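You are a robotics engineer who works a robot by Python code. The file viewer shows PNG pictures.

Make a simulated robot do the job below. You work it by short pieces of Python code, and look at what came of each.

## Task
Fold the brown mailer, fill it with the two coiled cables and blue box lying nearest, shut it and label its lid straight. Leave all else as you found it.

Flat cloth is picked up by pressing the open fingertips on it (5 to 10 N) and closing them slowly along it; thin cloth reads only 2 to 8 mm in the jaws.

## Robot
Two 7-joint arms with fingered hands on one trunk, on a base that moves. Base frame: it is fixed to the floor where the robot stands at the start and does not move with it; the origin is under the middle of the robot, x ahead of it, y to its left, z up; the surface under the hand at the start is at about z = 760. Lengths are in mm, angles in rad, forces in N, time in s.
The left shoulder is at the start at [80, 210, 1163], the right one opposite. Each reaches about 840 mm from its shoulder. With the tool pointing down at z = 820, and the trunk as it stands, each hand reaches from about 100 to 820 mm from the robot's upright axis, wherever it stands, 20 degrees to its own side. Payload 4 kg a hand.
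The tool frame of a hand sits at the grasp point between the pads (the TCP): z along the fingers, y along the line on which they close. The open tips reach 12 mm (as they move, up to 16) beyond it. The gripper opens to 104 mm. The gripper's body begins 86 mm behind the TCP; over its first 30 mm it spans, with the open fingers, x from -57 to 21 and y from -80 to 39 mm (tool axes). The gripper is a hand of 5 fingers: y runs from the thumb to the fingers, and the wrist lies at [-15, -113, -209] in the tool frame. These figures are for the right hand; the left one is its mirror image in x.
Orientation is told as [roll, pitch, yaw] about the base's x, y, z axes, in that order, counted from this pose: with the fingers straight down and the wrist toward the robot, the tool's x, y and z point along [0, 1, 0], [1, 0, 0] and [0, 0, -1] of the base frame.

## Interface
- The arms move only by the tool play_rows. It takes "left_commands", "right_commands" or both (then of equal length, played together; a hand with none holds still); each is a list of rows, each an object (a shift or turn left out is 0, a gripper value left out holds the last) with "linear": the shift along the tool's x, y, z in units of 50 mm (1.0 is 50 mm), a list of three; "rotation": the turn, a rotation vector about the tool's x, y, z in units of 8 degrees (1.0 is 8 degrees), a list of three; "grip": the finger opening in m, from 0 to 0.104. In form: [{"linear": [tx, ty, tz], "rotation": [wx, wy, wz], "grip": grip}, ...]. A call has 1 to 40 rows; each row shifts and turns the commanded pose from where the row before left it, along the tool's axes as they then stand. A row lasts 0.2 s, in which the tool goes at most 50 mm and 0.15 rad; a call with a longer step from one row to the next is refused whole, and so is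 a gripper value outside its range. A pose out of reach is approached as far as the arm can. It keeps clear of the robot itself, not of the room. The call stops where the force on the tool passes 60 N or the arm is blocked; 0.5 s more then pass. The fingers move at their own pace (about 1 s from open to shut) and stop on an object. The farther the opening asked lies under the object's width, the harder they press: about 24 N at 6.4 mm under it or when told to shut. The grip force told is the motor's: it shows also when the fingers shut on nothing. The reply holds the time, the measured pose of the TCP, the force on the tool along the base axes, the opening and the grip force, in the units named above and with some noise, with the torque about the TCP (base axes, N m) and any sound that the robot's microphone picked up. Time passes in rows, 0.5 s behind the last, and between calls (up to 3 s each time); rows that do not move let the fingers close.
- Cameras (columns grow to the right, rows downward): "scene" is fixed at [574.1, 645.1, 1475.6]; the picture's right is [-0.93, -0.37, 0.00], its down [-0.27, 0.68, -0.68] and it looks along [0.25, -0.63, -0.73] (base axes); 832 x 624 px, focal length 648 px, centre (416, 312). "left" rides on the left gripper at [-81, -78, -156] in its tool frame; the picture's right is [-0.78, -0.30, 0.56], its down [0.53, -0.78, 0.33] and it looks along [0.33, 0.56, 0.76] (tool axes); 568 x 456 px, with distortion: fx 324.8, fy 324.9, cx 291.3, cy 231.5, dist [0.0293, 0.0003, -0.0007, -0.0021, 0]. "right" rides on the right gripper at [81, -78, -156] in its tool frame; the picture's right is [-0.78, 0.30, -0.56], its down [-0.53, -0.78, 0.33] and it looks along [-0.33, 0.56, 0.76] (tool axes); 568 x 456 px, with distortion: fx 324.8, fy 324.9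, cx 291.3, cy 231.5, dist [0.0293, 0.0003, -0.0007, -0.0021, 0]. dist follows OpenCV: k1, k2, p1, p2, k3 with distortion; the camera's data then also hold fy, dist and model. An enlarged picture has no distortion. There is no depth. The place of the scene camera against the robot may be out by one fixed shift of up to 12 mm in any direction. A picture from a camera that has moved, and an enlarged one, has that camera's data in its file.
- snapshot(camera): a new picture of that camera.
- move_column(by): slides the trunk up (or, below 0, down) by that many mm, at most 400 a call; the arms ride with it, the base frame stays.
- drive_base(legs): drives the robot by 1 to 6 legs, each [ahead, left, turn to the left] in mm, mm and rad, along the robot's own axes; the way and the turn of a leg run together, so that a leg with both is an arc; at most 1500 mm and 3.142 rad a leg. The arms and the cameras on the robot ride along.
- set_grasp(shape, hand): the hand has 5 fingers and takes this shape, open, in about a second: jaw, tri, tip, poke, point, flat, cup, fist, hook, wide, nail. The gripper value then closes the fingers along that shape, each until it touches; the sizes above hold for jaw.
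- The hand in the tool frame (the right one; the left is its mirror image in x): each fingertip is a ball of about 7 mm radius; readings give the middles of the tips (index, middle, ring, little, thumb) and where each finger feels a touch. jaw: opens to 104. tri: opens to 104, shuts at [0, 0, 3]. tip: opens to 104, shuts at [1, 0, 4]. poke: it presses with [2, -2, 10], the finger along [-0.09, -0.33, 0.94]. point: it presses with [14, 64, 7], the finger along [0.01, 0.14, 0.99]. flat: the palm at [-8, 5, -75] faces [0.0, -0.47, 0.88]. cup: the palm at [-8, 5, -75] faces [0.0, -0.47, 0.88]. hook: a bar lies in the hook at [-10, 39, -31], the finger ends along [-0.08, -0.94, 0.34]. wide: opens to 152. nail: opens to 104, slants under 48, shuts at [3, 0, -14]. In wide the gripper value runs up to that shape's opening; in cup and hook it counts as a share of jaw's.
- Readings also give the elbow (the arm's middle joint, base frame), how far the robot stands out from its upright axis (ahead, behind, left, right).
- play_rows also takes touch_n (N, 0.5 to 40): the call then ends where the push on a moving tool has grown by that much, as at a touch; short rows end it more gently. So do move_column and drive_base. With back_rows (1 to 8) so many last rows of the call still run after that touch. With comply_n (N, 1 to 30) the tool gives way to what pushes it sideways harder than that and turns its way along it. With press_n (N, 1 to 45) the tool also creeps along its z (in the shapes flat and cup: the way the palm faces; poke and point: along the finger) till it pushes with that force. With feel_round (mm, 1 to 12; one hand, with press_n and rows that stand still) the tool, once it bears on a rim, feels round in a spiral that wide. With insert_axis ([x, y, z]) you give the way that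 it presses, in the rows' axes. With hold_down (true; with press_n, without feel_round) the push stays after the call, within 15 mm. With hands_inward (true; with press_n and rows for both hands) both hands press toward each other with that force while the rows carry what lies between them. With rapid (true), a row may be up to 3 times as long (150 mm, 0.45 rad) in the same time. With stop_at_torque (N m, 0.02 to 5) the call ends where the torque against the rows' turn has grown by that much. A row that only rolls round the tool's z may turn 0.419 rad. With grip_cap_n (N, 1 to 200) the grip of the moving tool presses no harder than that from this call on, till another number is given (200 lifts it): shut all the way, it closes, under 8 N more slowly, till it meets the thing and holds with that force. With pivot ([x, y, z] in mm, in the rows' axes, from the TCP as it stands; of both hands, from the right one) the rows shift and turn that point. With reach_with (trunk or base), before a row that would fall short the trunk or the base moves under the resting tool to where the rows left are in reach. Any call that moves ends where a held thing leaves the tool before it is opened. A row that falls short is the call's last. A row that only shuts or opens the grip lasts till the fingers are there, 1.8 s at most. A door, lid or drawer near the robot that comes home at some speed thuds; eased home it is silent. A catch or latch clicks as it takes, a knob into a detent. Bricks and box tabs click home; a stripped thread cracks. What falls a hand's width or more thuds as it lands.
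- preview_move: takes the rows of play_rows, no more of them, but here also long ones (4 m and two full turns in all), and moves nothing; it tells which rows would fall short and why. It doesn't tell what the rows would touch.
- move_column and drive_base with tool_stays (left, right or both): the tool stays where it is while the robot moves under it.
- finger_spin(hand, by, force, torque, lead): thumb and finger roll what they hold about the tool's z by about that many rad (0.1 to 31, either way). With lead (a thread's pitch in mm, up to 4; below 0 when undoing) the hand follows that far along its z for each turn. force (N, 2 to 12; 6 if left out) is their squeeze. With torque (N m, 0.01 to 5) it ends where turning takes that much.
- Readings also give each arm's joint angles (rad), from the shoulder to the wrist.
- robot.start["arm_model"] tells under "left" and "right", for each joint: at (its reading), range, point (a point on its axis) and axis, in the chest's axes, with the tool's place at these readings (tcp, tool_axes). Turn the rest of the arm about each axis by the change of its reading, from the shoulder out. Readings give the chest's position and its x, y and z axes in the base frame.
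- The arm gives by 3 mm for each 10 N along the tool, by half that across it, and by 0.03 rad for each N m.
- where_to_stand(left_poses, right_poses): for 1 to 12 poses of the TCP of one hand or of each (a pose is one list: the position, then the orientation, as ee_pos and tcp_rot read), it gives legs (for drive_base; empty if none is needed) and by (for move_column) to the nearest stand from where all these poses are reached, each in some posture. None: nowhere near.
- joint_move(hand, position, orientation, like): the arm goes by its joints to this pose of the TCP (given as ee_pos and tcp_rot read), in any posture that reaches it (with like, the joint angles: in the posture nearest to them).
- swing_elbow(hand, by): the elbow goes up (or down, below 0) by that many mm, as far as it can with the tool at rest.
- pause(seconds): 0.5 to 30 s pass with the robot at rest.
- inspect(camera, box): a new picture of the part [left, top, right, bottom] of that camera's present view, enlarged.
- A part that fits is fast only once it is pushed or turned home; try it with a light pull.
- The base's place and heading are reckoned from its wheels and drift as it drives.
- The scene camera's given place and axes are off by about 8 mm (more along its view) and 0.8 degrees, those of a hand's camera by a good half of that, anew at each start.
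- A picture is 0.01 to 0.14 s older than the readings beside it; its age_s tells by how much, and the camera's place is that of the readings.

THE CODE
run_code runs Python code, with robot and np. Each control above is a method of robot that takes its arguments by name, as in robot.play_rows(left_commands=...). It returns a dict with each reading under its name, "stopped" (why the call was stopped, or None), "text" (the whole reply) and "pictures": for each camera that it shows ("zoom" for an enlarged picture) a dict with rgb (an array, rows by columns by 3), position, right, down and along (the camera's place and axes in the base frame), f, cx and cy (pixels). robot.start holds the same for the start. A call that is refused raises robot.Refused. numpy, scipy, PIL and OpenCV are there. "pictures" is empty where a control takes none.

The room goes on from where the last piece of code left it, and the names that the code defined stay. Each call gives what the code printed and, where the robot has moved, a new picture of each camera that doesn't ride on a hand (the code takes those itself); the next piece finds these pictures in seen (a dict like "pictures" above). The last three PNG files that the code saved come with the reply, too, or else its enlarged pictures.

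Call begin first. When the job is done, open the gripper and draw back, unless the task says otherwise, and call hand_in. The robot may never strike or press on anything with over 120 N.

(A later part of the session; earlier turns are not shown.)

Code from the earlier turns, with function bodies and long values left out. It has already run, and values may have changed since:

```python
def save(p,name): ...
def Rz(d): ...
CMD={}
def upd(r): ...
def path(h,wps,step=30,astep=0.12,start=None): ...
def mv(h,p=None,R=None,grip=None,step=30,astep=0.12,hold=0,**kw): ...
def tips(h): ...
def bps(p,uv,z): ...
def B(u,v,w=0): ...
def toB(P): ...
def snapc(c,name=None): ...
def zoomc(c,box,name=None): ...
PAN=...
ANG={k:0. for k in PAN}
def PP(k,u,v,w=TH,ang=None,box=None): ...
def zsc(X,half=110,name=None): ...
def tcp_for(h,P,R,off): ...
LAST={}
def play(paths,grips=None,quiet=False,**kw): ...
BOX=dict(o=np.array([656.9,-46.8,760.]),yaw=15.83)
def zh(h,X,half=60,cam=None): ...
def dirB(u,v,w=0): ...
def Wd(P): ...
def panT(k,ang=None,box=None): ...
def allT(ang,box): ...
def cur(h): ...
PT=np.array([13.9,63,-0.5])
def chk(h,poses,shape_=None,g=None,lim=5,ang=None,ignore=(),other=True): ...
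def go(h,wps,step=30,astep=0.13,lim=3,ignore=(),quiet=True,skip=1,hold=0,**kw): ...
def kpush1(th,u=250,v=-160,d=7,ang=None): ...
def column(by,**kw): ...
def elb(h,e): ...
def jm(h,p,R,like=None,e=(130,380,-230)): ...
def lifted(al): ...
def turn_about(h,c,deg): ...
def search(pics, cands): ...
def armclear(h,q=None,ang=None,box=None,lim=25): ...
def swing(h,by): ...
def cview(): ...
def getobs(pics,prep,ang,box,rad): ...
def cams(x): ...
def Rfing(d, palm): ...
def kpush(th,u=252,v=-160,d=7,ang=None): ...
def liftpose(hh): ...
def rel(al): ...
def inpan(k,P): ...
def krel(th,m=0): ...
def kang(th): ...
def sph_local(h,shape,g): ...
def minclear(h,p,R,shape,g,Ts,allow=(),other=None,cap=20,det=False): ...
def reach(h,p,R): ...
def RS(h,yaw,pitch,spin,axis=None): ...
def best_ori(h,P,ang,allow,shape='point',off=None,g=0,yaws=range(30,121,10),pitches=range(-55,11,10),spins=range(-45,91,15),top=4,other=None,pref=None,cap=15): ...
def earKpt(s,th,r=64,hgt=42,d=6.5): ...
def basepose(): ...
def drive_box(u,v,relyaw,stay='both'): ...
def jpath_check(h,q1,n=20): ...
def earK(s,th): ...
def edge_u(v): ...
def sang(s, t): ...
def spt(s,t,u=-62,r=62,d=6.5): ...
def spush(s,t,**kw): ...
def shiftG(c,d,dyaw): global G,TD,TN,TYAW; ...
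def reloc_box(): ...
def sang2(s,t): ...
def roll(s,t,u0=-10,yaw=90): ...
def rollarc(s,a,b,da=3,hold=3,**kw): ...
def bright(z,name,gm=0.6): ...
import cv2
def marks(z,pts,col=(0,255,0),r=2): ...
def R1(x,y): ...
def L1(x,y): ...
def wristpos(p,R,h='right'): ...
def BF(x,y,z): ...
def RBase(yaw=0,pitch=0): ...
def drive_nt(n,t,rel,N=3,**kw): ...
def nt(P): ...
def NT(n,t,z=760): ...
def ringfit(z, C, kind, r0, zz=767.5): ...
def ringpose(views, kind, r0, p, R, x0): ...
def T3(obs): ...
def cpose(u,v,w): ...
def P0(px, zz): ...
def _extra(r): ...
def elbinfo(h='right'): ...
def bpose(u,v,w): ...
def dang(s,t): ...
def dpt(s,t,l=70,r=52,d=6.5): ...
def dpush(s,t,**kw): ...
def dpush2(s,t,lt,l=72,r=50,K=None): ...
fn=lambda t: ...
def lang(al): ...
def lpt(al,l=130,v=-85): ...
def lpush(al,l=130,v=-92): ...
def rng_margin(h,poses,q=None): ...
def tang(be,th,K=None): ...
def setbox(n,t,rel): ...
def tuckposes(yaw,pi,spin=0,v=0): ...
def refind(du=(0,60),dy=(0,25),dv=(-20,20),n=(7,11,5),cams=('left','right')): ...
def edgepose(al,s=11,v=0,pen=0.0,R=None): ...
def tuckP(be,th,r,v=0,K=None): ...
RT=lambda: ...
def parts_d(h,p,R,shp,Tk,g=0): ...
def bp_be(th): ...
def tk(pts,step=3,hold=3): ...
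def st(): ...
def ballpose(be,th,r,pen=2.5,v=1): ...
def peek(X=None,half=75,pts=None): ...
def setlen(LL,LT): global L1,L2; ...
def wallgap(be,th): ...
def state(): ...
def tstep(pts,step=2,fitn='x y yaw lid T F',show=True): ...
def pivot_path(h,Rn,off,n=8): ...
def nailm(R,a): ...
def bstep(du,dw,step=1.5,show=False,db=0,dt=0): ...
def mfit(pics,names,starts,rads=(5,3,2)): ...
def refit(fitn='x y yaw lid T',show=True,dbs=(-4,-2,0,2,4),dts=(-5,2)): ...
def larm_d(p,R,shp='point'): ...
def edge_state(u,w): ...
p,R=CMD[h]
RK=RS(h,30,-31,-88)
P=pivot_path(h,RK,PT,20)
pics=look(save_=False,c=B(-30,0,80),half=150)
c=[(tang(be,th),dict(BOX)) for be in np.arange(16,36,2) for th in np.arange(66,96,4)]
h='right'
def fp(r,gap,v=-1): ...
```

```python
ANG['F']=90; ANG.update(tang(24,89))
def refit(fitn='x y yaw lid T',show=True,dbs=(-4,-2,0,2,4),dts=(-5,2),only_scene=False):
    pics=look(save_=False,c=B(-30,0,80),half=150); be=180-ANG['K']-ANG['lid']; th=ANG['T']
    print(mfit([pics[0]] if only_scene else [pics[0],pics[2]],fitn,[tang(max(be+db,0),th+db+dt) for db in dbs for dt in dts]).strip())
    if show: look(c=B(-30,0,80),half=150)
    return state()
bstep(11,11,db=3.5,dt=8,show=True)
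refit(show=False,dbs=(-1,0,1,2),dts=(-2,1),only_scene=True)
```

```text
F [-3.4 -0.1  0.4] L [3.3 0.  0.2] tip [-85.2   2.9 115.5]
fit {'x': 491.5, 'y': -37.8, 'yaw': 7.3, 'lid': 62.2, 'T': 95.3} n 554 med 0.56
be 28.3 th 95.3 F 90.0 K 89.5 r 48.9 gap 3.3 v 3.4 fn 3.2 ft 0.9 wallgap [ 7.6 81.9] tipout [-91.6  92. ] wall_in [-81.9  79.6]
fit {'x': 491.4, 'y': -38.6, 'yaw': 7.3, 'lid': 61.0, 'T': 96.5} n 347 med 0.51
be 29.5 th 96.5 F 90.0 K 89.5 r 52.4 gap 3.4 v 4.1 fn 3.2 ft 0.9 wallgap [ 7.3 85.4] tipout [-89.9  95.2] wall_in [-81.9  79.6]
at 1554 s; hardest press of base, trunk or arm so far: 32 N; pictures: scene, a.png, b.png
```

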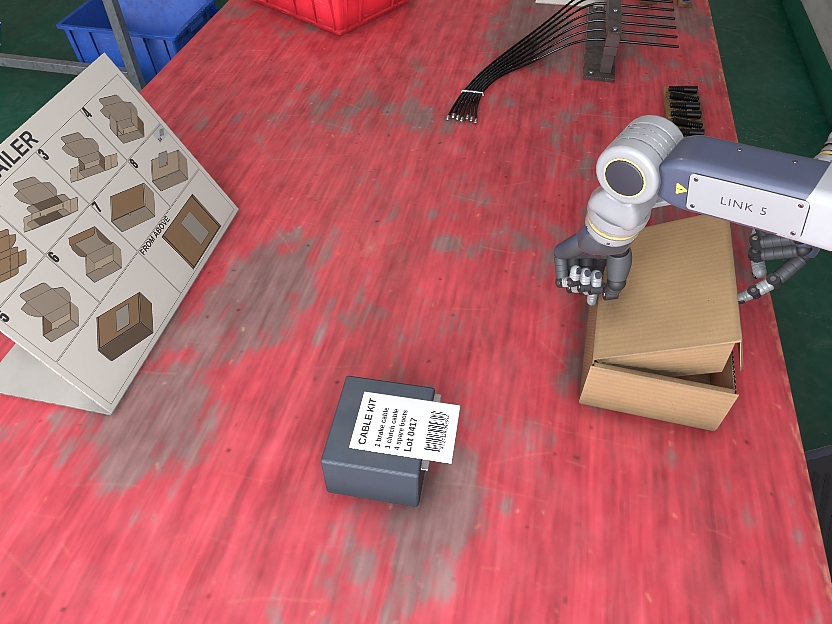

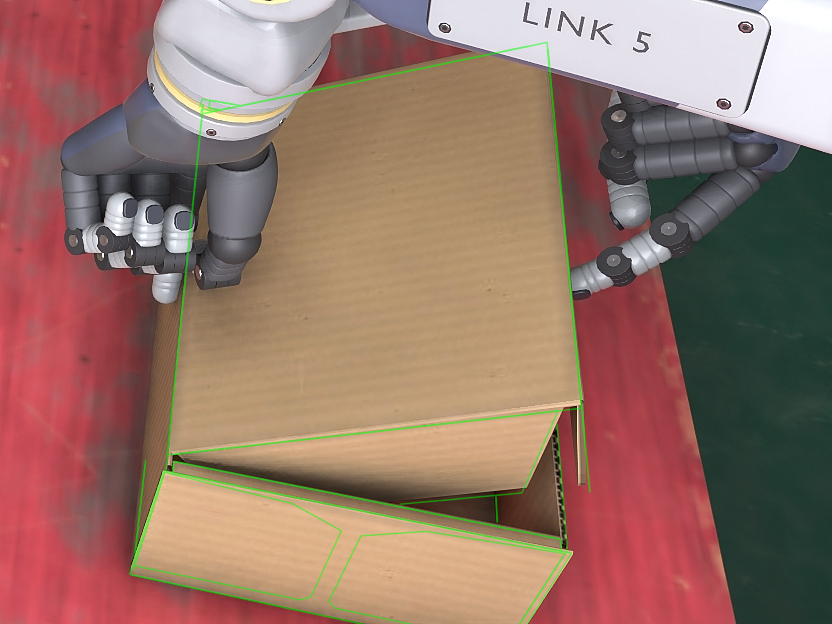

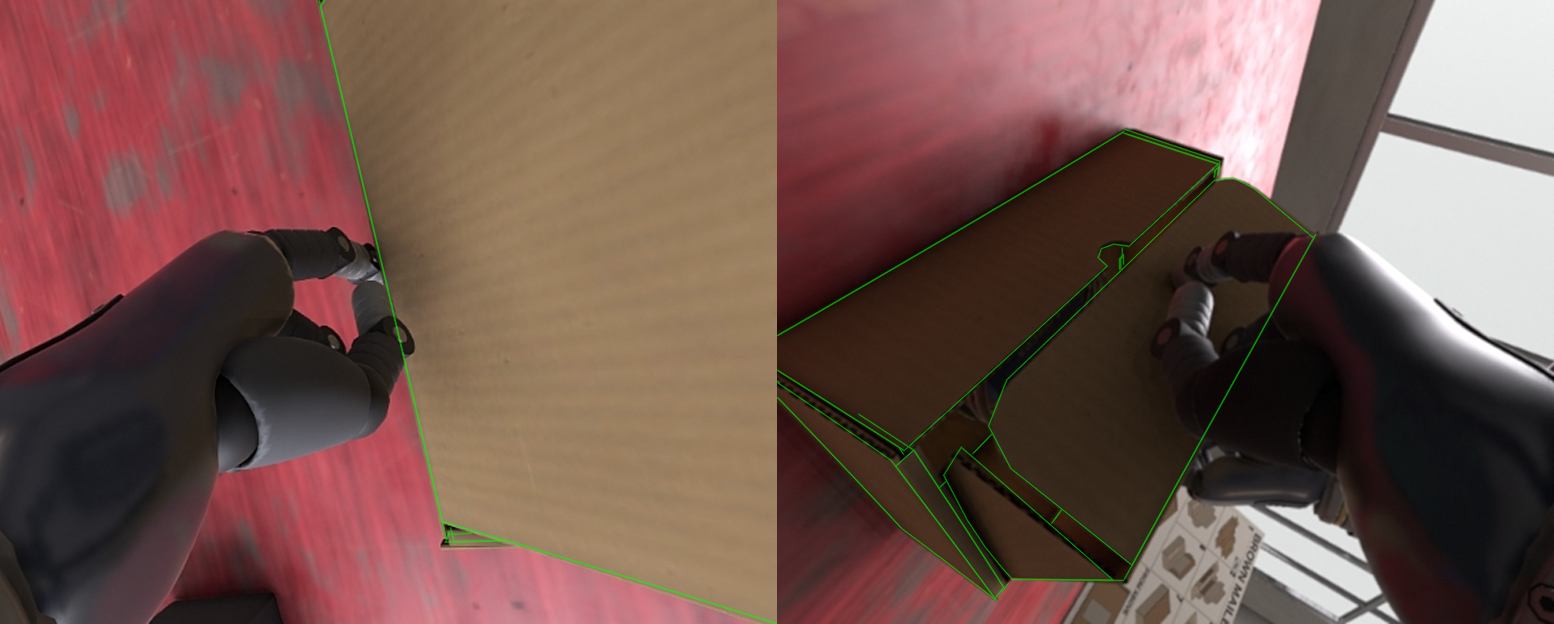

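```python
bstep(9.5,-4,db=-0.5,dt=9,show=False)
refit(show=False,dbs=(-1,0,1),dts=(-2,0,2),only_scene=True)
def peek2():
    zs=zsc(B(-80,100,95),half=45); zr=zh('right',B(-83,-20,82),half=130)
    pts=[PP('T',L2,v,0) for v in (-90,-45,0,45,90)]+[PP('T',L1+r,112,0) for r in (0,25,51)]+[PP('F',-161.5,v,3.2) for v in (-100,-50,50,80,100,120)]
    save(marks(zs,pts),'a.png'); save(marks(zr,pts,r=1),'b.png')
peek2()
```

```text
F [-3.9  0.2  0.2] L [2.4 0.1 0.4] tip [-73.5   2.5 112.3]
fit {'x': 491.9, 'y': -37.9, 'yaw': 7.5, 'lid': 61.9, 'T': 105.7} n 541 med 0.51
be 28.6 th 105.7 F 90.0 K 89.5 r 48.7 gap 0.4 v 2.0 fn 3.9 ft 0.7 wallgap [-7.1 83.1] tipout [-79.   88.5] wall_in [-81.9  79.6]
fit {'x': 491.5, 'y': -38.6, 'yaw': 7.3, 'lid': 61.3, 'T': 105.9} n 321 med 0.47
be 29.2 th 105.9 F 90.0 K 89.5 r 50.2 gap 0.2 v 2.5 fn 3.9 ft 0.7 wallgap [-7.1 84.7] tipout [-78.6  90.1] wall_in [-81.9  79.6]
at 1556 s; hardest press of base, trunk or arm so far: 32 N; pictures: scene, a.png, b.png
```

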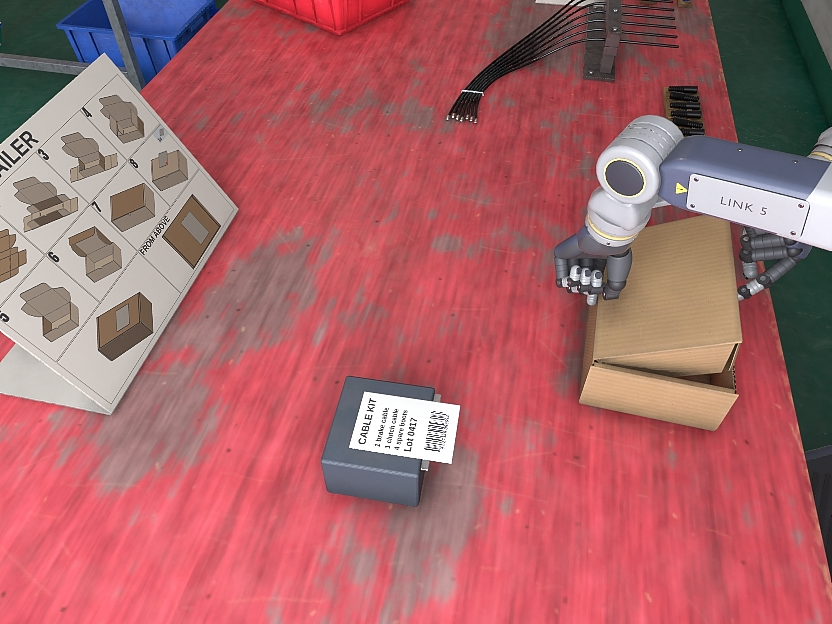

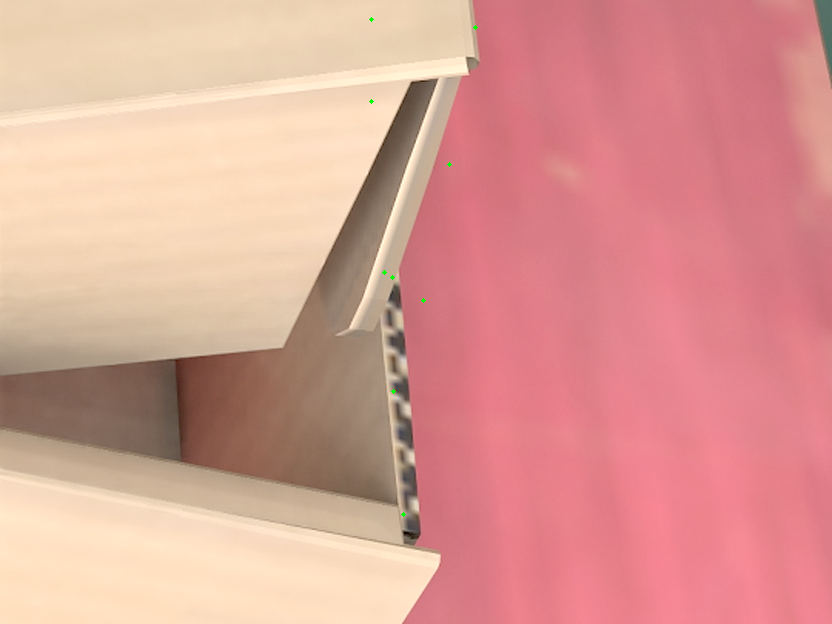

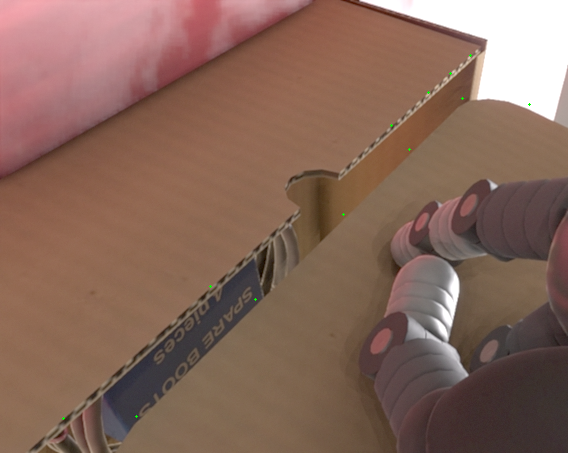

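```python
ANG.update(tang(29,109))
p,R=CMD['right']; P=path('right',[(p+dirB(-2,0,-17),R)],step=1.5); play({'right':P+[P[-1]]*4},quiet=True); st()
ANG.update(tang(23,107)); refit('x y yaw lid',show=False,dbs=(-2,0,2,4),dts=(0,),only_scene=True)
peek2()
```

```text
L box [85.  61.7 95.3] Fbox [ 3.  -0.1  0.4] g 96.2 0.1 err [ 1.8 -0.4 -0. ] touch i elb z 1145.7
R box [-56.6 -54.2 118.4] Fbox [-3.   0.7  0.4] g 96.1 0.0 err [-0.4  2.5 -0.3] touch i elb z 898.3
  tips R [-75.4   3.   94.5] L [91.1  6.  65.9]
fit {'x': 491.5, 'y': -38.6, 'yaw': 7.2, 'lid': 67.2} n 324 med 0.45
be 23.3 th 109.0 F 90.0 K 89.5 r 51.6 gap 2.2 v 2.8 fn 3.0 ft -0.2 wallgap [-13.9  67.2] tipout [-74.9  73. ] wall_in [-81.9  79.6]
at 1559 s; hardest press of base, trunk or arm so far: 32 N; pictures: scene, a.png, b.png
```

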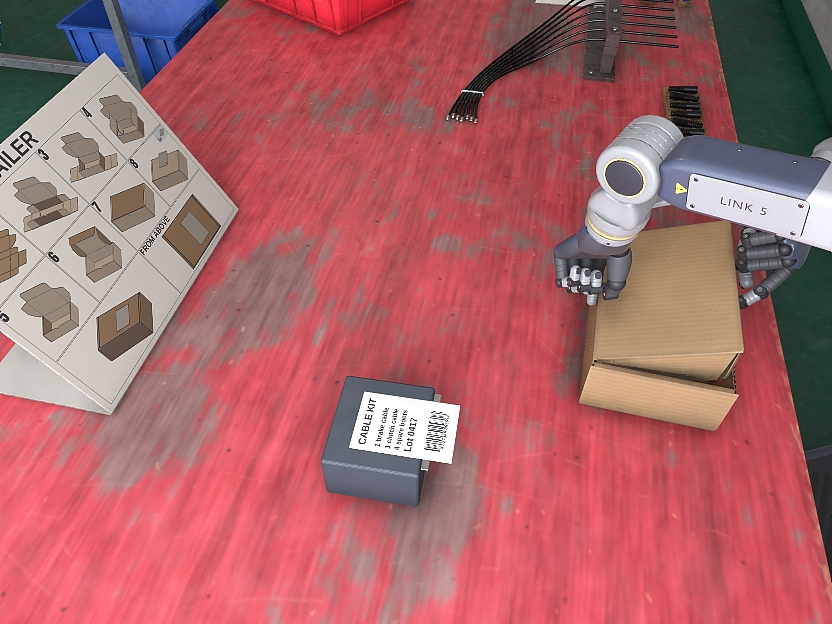

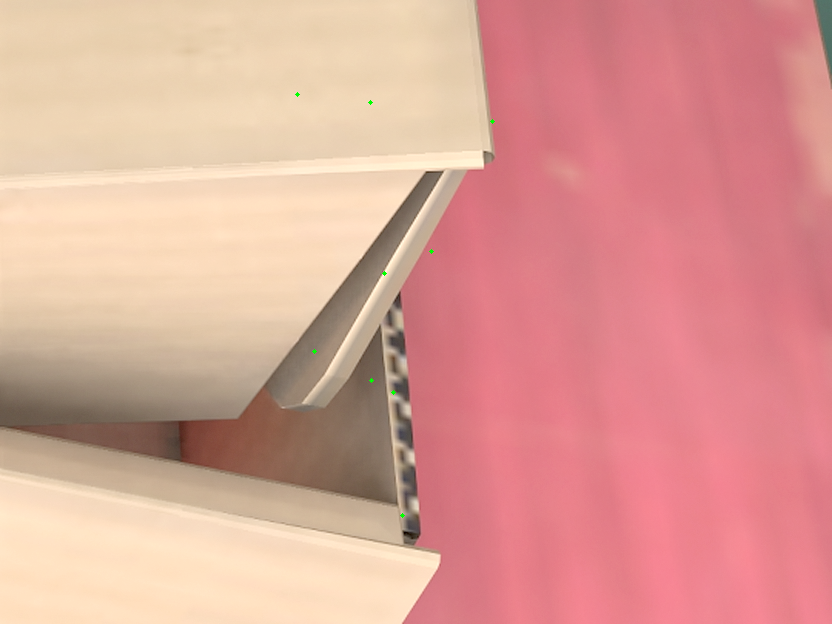

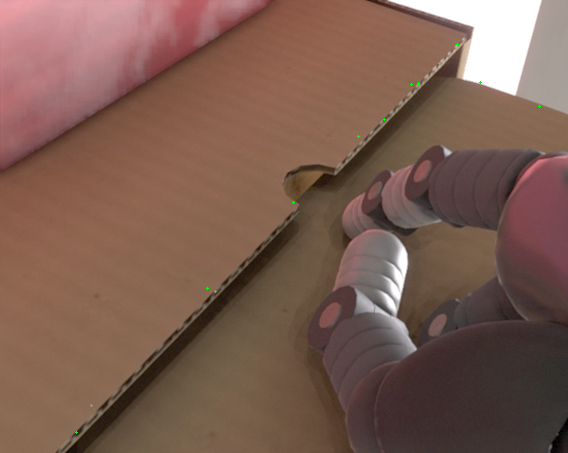

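```python
p,R=CMD['right']; P=path('right',[(p+dirB(-2,0,-5),R),(p+dirB(-8,0,-9),R)],step=1.5); play({'right':P+[P[-1]]*2},quiet=True); st()
p,R=CMD['right']; P=path('right',[(p+dirB(-8,0,2),R),(p+dirB(-22,0,12),R)],step=2); play({'right':P+[P[-1]]*3},quiet=True); st()
ANG.update(tang(20.5,103)); refit('x y yaw lid F',show=False,dbs=(-2,0,2,4),dts=(0,),only_scene=True)
peek2()
```

```text
L box [84.7 61.5 95.2] Fbox [2.2 0.1 0.4] g 0.1 0.1 err [ 1.6 -0.6 -0.1] touch i elb z 1145.7
R box [-65.3 -53.8 108.7] Fbox [-1.7  0.2  0.2] g 0.0 0.1 err [-1.1  2.9 -1. ] touch i elb z 893.7
  tips R [-84.    2.4  83.8] L [91.   5.3 65.7]
L box [84.1 60.9 95.8] Fbox [-0.1 -0.4  0.2] g 95.8 0.0 err [ 1.1 -1.3  0.5] touch - elb z 1144.4
R box [-86.1 -54.1 120.4] Fbox [0.1 0.1 0.1] g 95.9 0.1 err [ 0.1  2.8 -1.3] touch - elb z 888.8
  tips R [-105.8    3.1   97.5] L [90.4  4.6 66.4]
fit {'x': 489.5, 'y': -39.1, 'yaw': 7.3, 'lid': 70.8, 'F': 86.9} n 343 med 0.46
be 19.7 th 105.0 F 86.9 K 89.5 r 40.9 gap 27.3 v 3.5 fn -0.1 ft -0.1 wallgap [-14.6  57.8] tipout [-79.2  63.3] wall_in [-86.1  79.6]
at 1565 s; hardest press of base, trunk or arm so far: 32 N; pictures: scene, a.png, b.png
```

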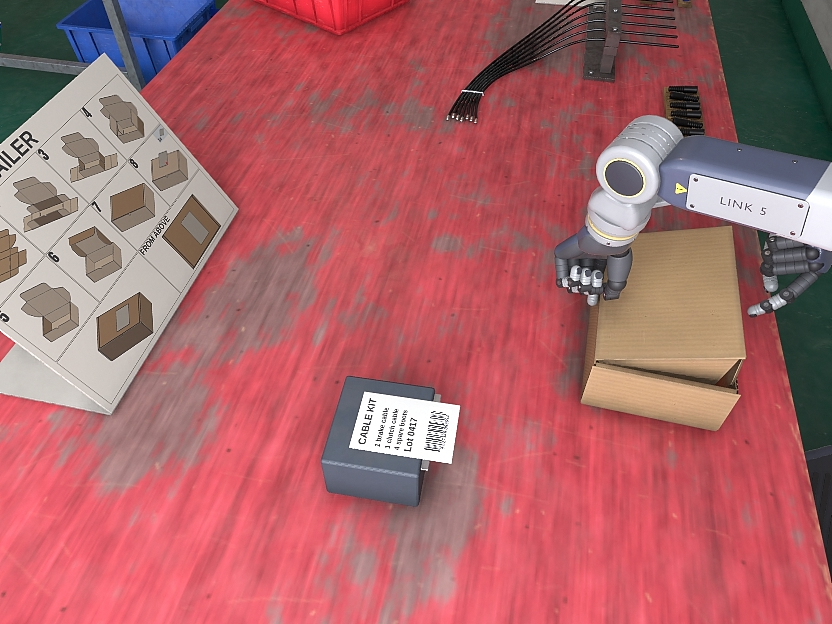

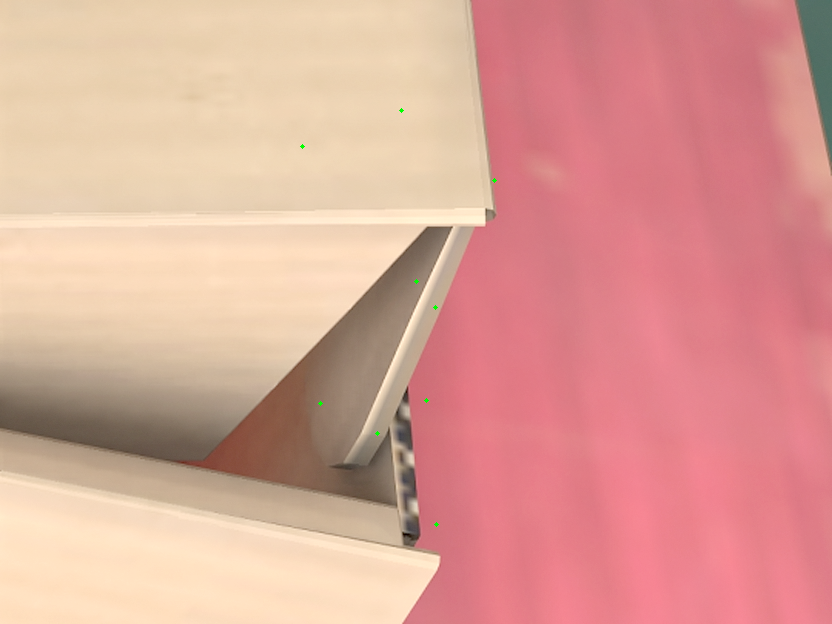

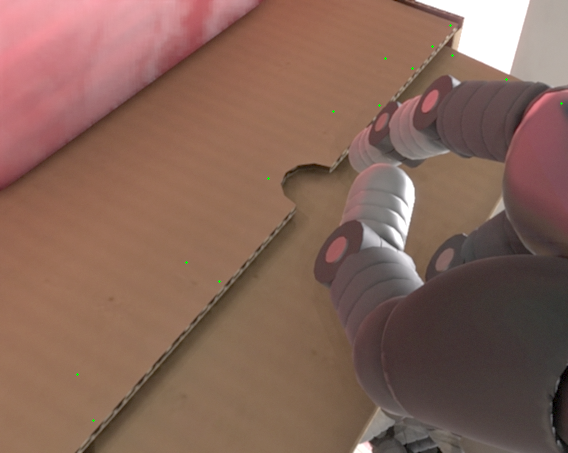

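```python
h='right'; ANG.update(tang(19.7,103)); ANG['F']=90
RP=RS(h,15,-12,10)
def lidp(be,gap=7,l=148,v=0): return tcp_for(h,PP('lid',162+l,v,-gap,tang(be,90+be*.65)),RP,PT),RP
p,R=CMD[h]; go(h,[(p+dirB(-25,0,70),R)])
P=pivot_path(h,RP,PT,18); print(chk(h,P,lim=12)); play({h:P},quiet=True)
go(h,[lidp(19.7,35),lidp(19.7,11)],step=10,hold=1); 
for b in (15,10,5):
    P=path(h,[lidp(b+2.5,6),lidp(b,6)],step=2); play({h:P+[P[-1]]*3}); 
ANG.update(tang(5,93)); look('x y yaw lid',c=B(-30,0,80),half=150)
```

```text
{}
Traceback (most recent call last):
  File "code260", line 6, in <module>
    go(h,[lidp(19.7,35),lidp(19.7,11)],step=10,hold=1);
    ~~^^^^^^^^^^^^^^^^^^^^^^^^^^^^^^^^^^^^^^^^^^^^^^^^
  File "code43", line 12, in go
    if w: raise Clash(f'{h} of {len(Pc)}: {w}')
          ^^^^^^^^^^^^^^^^^^^^^^^^^^^^^^^^^^^^^
Clash: right of 10: {'iM-T': (-10, 6), 'iD-T': (-9, 4), 'iP-T': (-8, 6), 'mP-T': (-2, 6), 'mM-T': (-1, 6), 'tD-T': (2, 6), 'rP-T': (2, 6)}
at 1570 s; hardest press of base, trunk or arm so far: 32 N; pictures: scene
```

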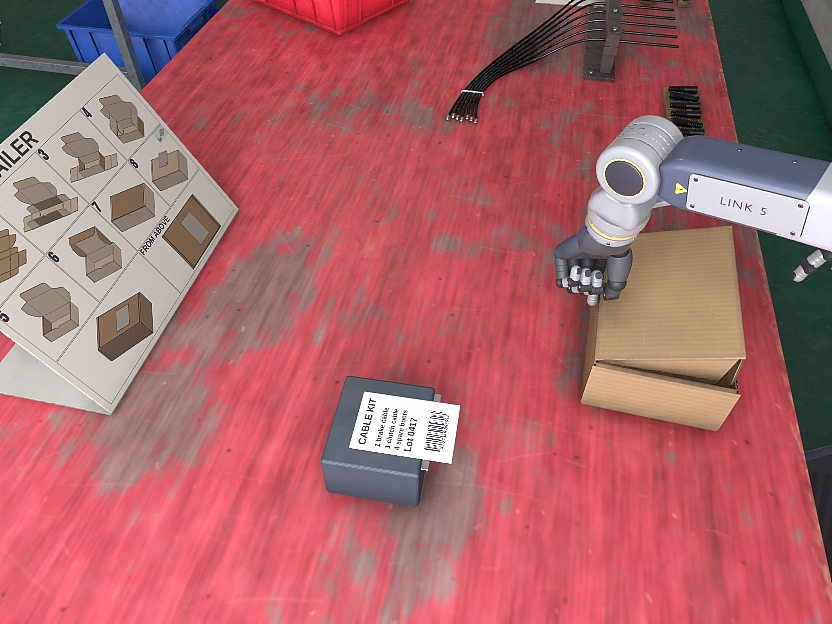

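```python
print(ANG, toB(CMD['right'][0]+CMD['right'][1]@PT), toB(lidp(19.7,35)[0]+RP@PT), toB(lidp(19.7,11)[0]+RP@PT))
print(PAN['T'],PAN['lid'])
print(PPATH['T'].contains_points(np.array([[350,0],[300,0],[420,0.]])))
print({k:T[:3,3].round() for k,T in allT(ANG,BOX).items() if k in('T','lid')}, panT('T',ANG,BOX)[:3,3].round(),panT('lid',ANG,BOX)[:3,3].round())
print(toB(PP('T',L1,0,0)),toB(PP('T',L2,0,0)))
```

```text
{'floor': 0.0, 'F': 90, 'K': np.float64(89.5), 'lid': np.float64(70.80000000000001), 'T': 103, 'EFl': 90, 'EKl': 90, 'Dl': np.float64(102.78551554499823), 'Sl': np.float64(90.9481518597828), 'Pl': 90, 'Il': 90, 'EFr': 90, 'EKr': 90, 'Dr': np.float64(95.7519357386942), 'Sr': np.float64(88.94772699952644), 'Pr': 90, 'Ir': 90} [-128.99    0.38  168.4 ] [-42.81   0.   164.44] [-50.91   0.   141.85]
('lid', (327.5, 0), (1, 0), [(327.5, -112), (378.5, -112), (393.5, -106), (400.5, -90), (400.5, 90), (393.5, 106), (378.5, 112), (327.5, 112)]) ('K', (162, 0), (1, 0), [(162, -117), (327.5, -117), (327.5, 117), (162, 117)])
[ True  True False]
{'lid': array([725.,  -9., 787.]), 'T': array([ 455.,  -44., 1221.])} [ 455.  -44. 1221.] [725.  -9. 787.]
[-73.22   0.   136.07] [-81.73   0.    63.57]
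at 1570 s; hardest press of base, trunk or arm so far: 32 N; pictures: none, as the robot has not moved
```

```python
class Poly2:
    def __init__(s,P): s.a=np.array(P,float); s.b=np.roll(s.a,-1,0)
    def contains_points(s,Q):
        Q=np.asarray(Q,float); x=Q[:,0:1]; y=Q[:,1:2]; a=s.a[None]; b=s.b[None]
        c=((a[...,1]>y)!=(b[...,1]>y))&(x<(b[...,0]-a[...,0])*(y-a[...,1])/(b[...,1]-a[...,1]+1e-12)+a[...,0])
        return c.sum(1)%2==1
for k in ('lid','T'): PPATH[k]=Poly2(PAN[k][3])
print(PPATH['T'].contains_points(np.array([[350,0],[300,0],[420,0.]])))
h='right'
go(h,[lidp(19.7,35),lidp(19.7,11)],step=10,hold=1,ignore=('iD-lid',)); 
for b in (15,10,5):
    P=path(h,[lidp(b+2.5,6),lidp(b,6)],step=2); play({h:P+[P[-1]]*3}); 
ANG.update(tang(5,93)); ps=look('x y yaw lid',c=B(-30,0,80),half=150)
```

```text
[ True False False]
  ! right off by [ 1.4  3.8 -0.9]
R box [-116.1  -16.1  110.8] Fbox [ 0.4 -0.1  0.9] g 95.9 0.0 err [ 0.   3.6 -0.5] touch i elb z 891.6
R box [-118.2  -16.8   98.8] Fbox [0.4 0.3 1.2] g 95.9 0.1 err [ 1.4  3.  -0. ] touch i elb z 889.8
R box [-121.6  -16.8   85.5] Fbox [0.4 0.1 1.8] g 95.9 0.0 err [ 0.4  2.9 -0.6] touch i elb z 885.5
fit {'x': 489.4, 'y': -37.4, 'yaw': 7.2, 'lid': 85.7} n 666 med 1.03
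at 1581 s; hardest press of base, trunk or arm so far: 32 N; pictures: scene, a.png, b.png
```

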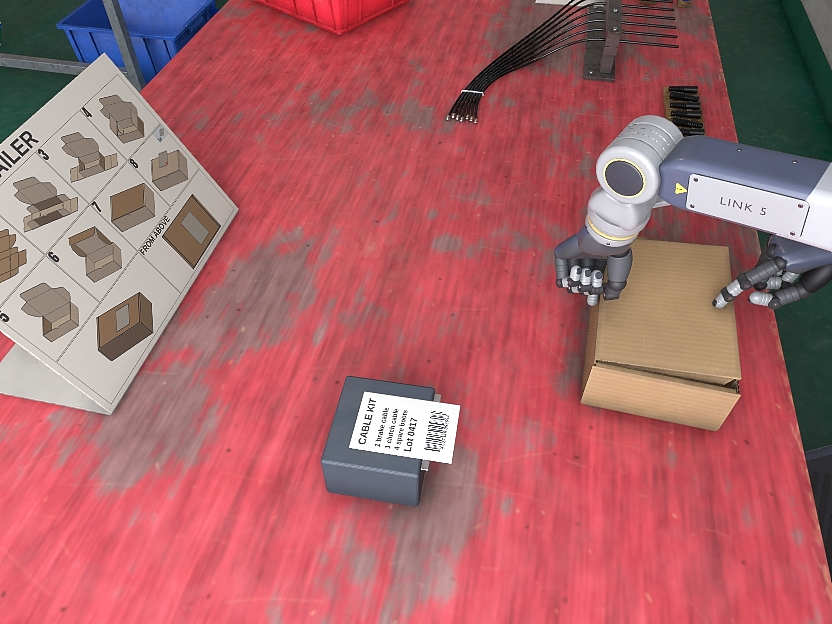

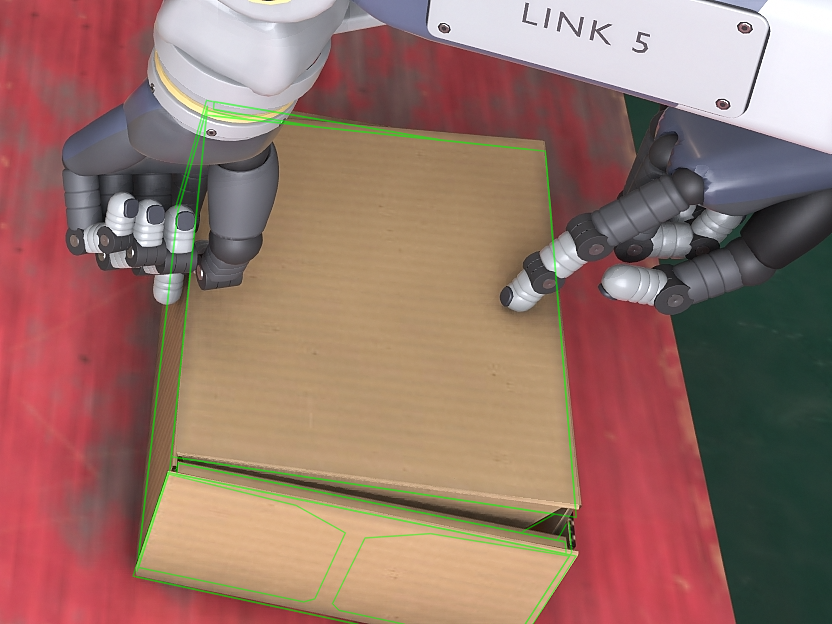

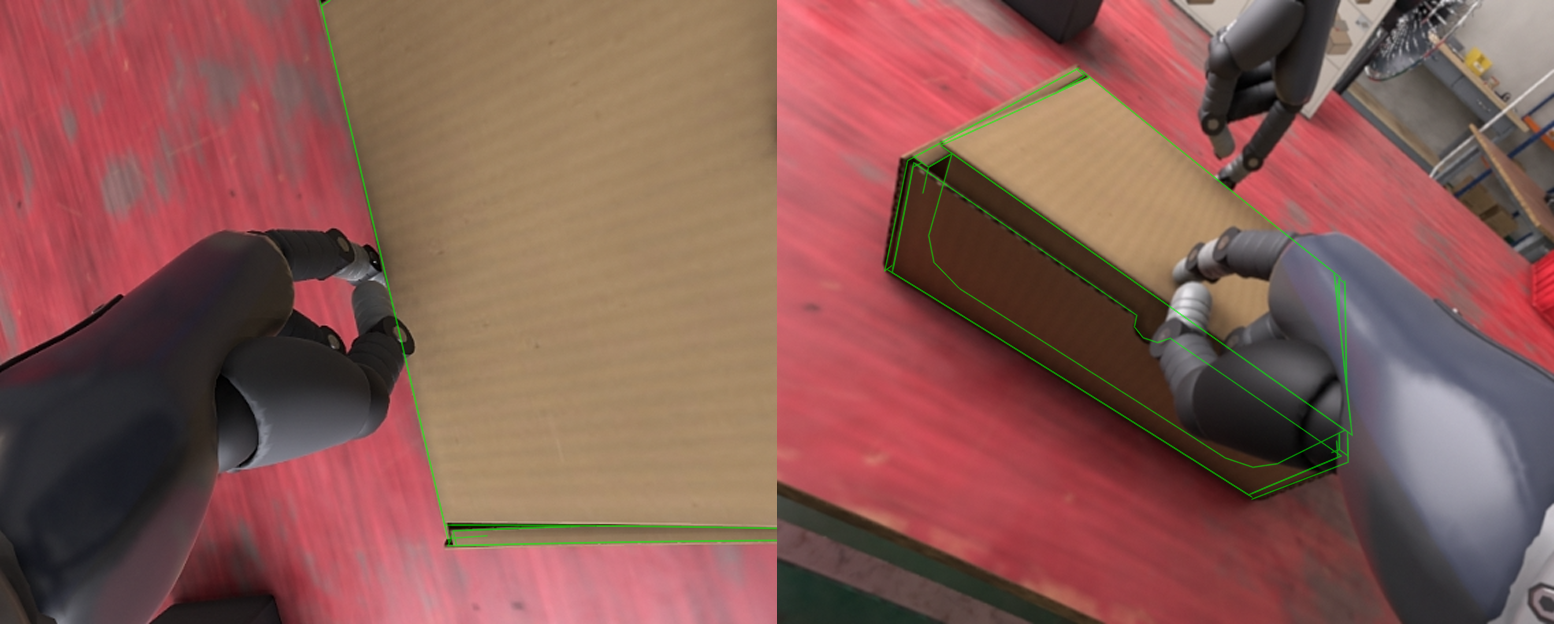

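```python
h='right'
for i in range(11):
    r=mv(h,CMD[h][0]+[0,0,-2.5],step=1.3,hold=3,quiet=True)
    F=np.array(LAST['right_mean force'])@Rz(BOX['yaw']); print(i,toB(tips(h)[0]).round(1),F.round(1))
    if F[2]>8: break
ANG.update(tang(0,90)); zs=zsc(B(0,0,80),half=130); zr=zh('right',B(-83,30,60),half=200)
save(zs,'a.png'); bright(zr,'b.png')
```

```text
0 [-63.2   0.7  96.4] [0.9 0.2 1.2]
1 [-63.5   1.1  94.3] [-0.7  0.2  1.5]
2 [-63.7   1.5  91.1] [0.1 0.2 0.5]
3 [-62.3   1.7  90.8] [-0.1  0.2  2.1]
4 [-63.1   1.8  86.3] [-0.6 -0.   1.1]
5 [-62.7   1.7  85.3] [-0.  -0.3  0.9]
6 [-61.3   1.3  82.1] [-0.7 -0.2  1.6]
7 [-62.5   0.7  82.5] [-0.7 -0.2  3.1]
8 [-61.9   0.9  81.9] [-0.9 -0.7  5.6]
9 [-63.2   1.5  82. ] [-1.2 -0.5  7.2]
10 [-62.8   1.4  81.8] [-1.9 -1.3  9.8]
at 1594 s; hardest press of base, trunk or arm so far: 32 N; pictures: scene, a.png, b.png
```

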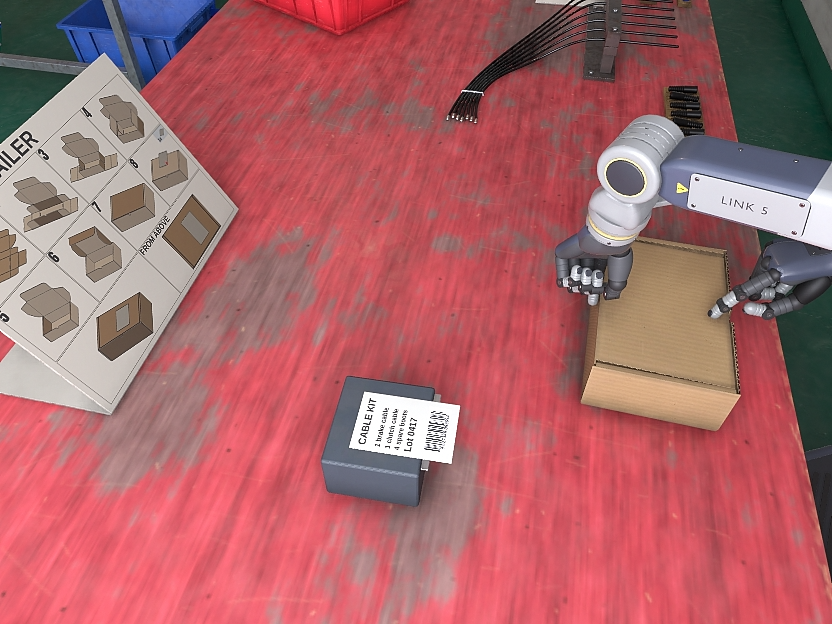

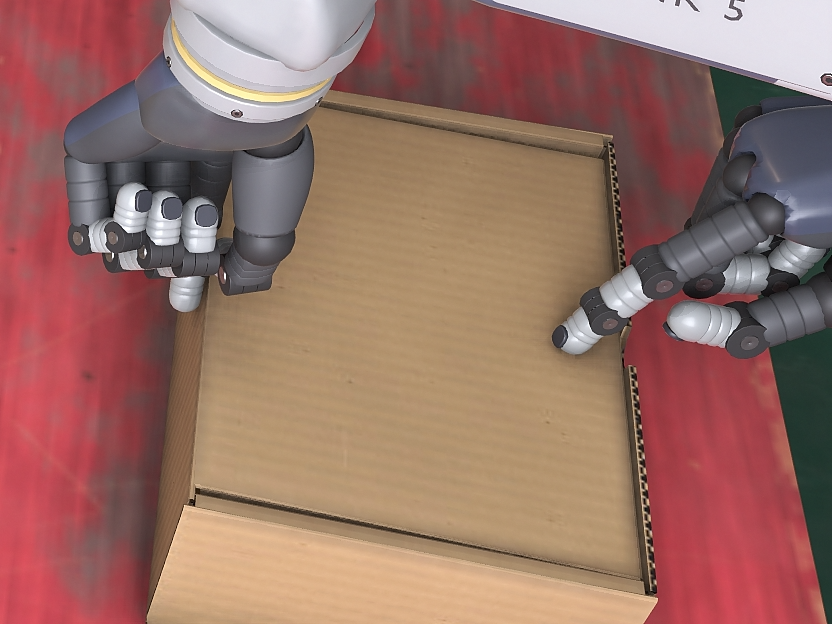

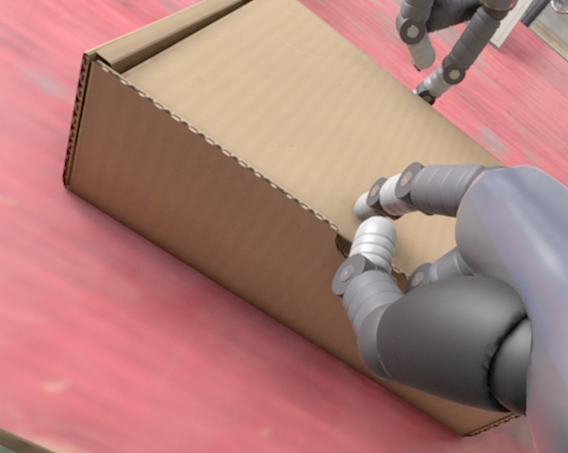

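```python
h='right'
upd(robot.pause(seconds=25))
mv(h,CMD[h][0]+[0,0,22],step=1.5,hold=2); mv(h,CMD[h][0]+dirB(-30,0,30),step=10,hold=2)
upd(robot.pause(seconds=3))
zs=zsc(B(0,0,80),half=130); zr=zh('right',B(-83,30,60),half=200)
save(zs,'a.png'); bright(zr,'b.png')
```

```text
R box [-123.2  -18.6   79. ] Fbox [-0.2  0.   0.4] g 96.4 0.0 err [-1.1  2.7 -1.6] touch - elb z 884.1
R box [-153.8  -18.9  108.6] Fbox [-0.2 -0.1 -0.2] g 96.4 0.1 err [-1.7  2.4 -2. ] touch - elb z 884.4
at 1627 s; hardest press of base, trunk or arm so far: 32 N; pictures: scene, a.png, b.png
```

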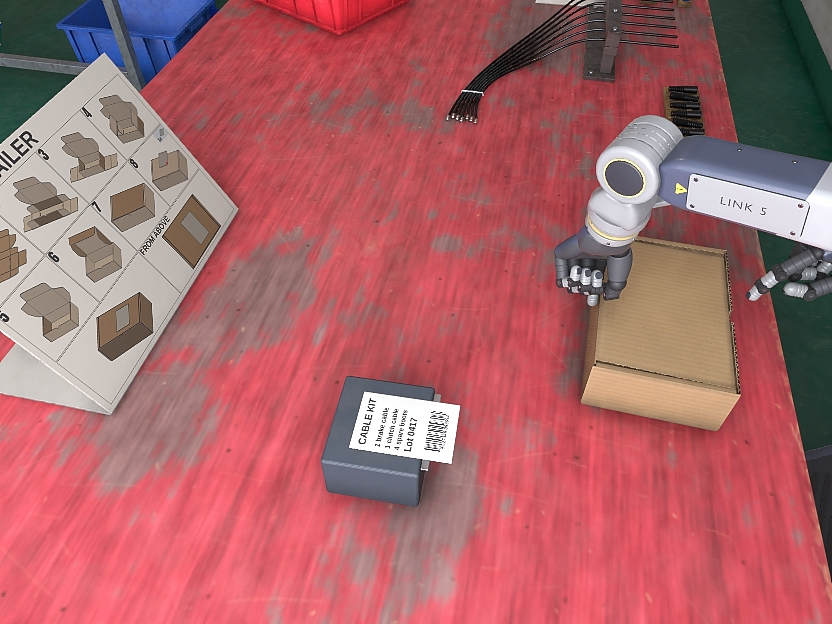

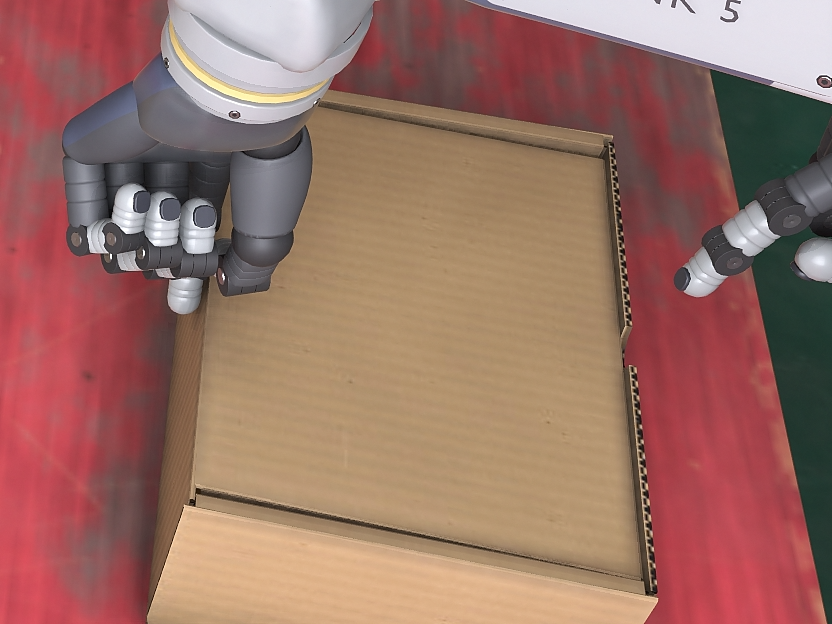

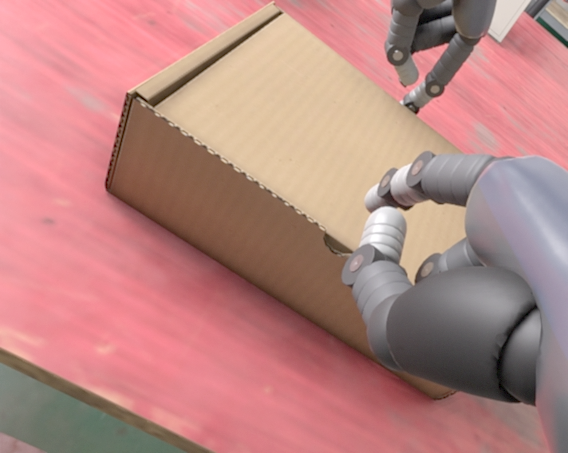

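```python
h='left'
ANG.update(tang(-2,88)); ANG['F']=89
mv(h,CMD[h][0]+dirB(8,0,0),step=4,quiet=True); go(h,[(CMD[h][0]+dirB(0,10,70),CMD[h][1])],hold=1)
RLc=RS('left',10,-20,0)
go(h,[(B(20,200,200),RS('left',45,0,5)),(B(20,260,200),RLc)],hold=2); elbinfo(h)
p=snapc('left'); save(p,'a.png')
z=zoomc('scene',[80,180,240,370]); save(z,'b.png')
z=zoomc('scene',[310,360,480,510]); save(z,'c.png')
```

```text
left q [1.662, 1.44, -1.676, 1.765, 1.072, -0.532, 0.421] elbow [-220.  333.] 1137 chest 1175 reach 352
at 1632 s; hardest press of base, trunk or arm so far: 32 N; pictures: scene, a.png, b.png, c.png
```

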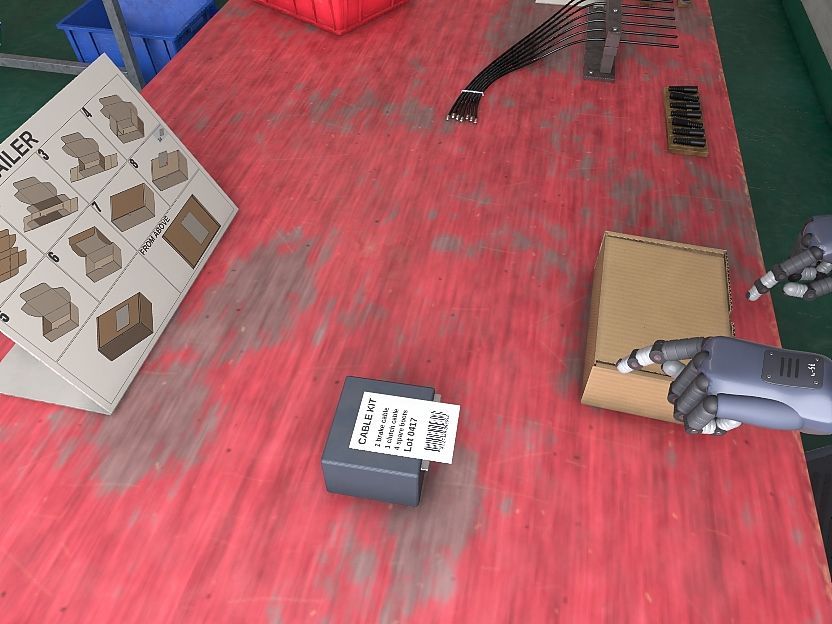

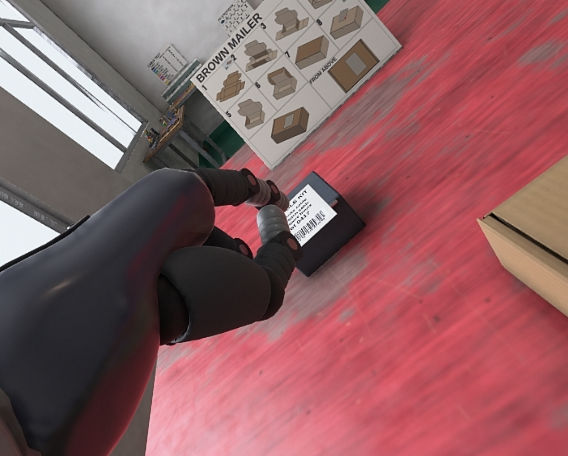

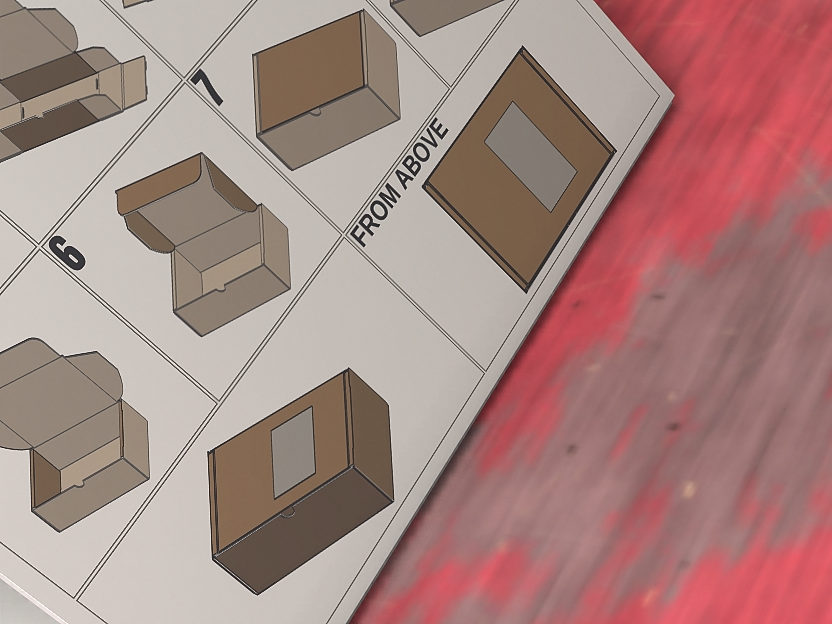

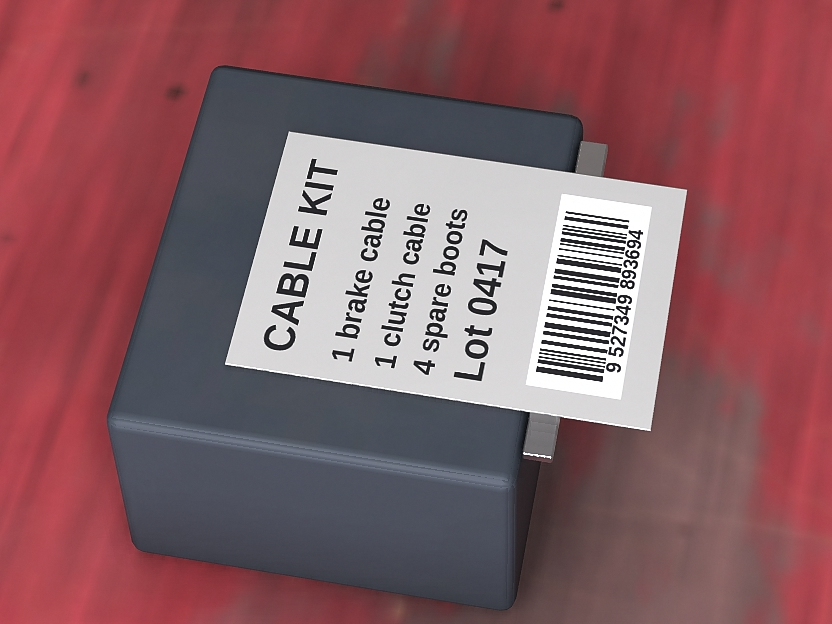

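```python
z1=zoomc('scene',[150,185,235,275]); print(z1['rgb'].shape); save(z1,'b.png')
src=np.float32([(424,186),(523,47),(616,152),(526,292)]); dst=np.float32([(86,129),(86,-129),(-86,-129),(-86,129)])
H=cv2.getPerspectiveTransform(src,dst)
lab=cv2.perspectiveTransform(np.float32([[(485,142),(512,101),(577,173),(551,212)]]),H)[0]; print(lab.round(1),lab.mean(0))
zz=zoomc('scene',[80,180,240,370])
S=2.4; M=np.array([[0,-S,170*S],[-S,0,120*S],[0,0,1]])@H
save(cv2.warpPerspective(zz['rgb'],M,(int(340*S),int(240*S)),flags=cv2.INTER_CUBIC),'a.png')
zc=zoomc('scene',[310,360,480,510])
cr=np.array([(225,365),(289,131),(687,189),(651,431)],float)
for z_ in (830,836,842):
    X=bps(zc,cr,z_); print(z_,X.round(1).tolist(),[round(np.linalg.norm(X[i]-X[(i+1)%4]),1) for i in range(4)])
zl=zh('left',Wd([730,265,836]),half=50); save(zl,'c.png')
```

```text
(624, 832, 3)
[[ 57.4  17.5]
 [ 59.1 -57.3]
 [-58.3 -57.1]
 [-57.7  16.2]] [  0.12 -20.18]
830 [[785.1, 305.6, 830.0], [801.5, 230.3, 830.0], [689.3, 205.9, 830.0], [672.8, 281.0, 830.0]] [np.float64(77.0), np.float64(114.9), np.float64(76.9), np.float64(115.0)]
836 [[783.2, 308.6, 836.0], [799.4, 234.0, 836.0], [688.3, 209.8, 836.0], [671.9, 284.2, 836.0]] [np.float64(76.3), np.float64(113.8), np.float64(76.2), np.float64(113.9)]
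842 [[781.3, 311.6, 842.0], [797.3, 237.7, 842.0], [687.2, 213.7, 842.0], [671.0, 287.4, 842.0]] [np.float64(75.6), np.float64(112.7), np.float64(75.5), np.float64(112.8)]
at 1632 s; hardest press of base, trunk or arm so far: 32 N; pictures: b.png, a.png, c.png
```

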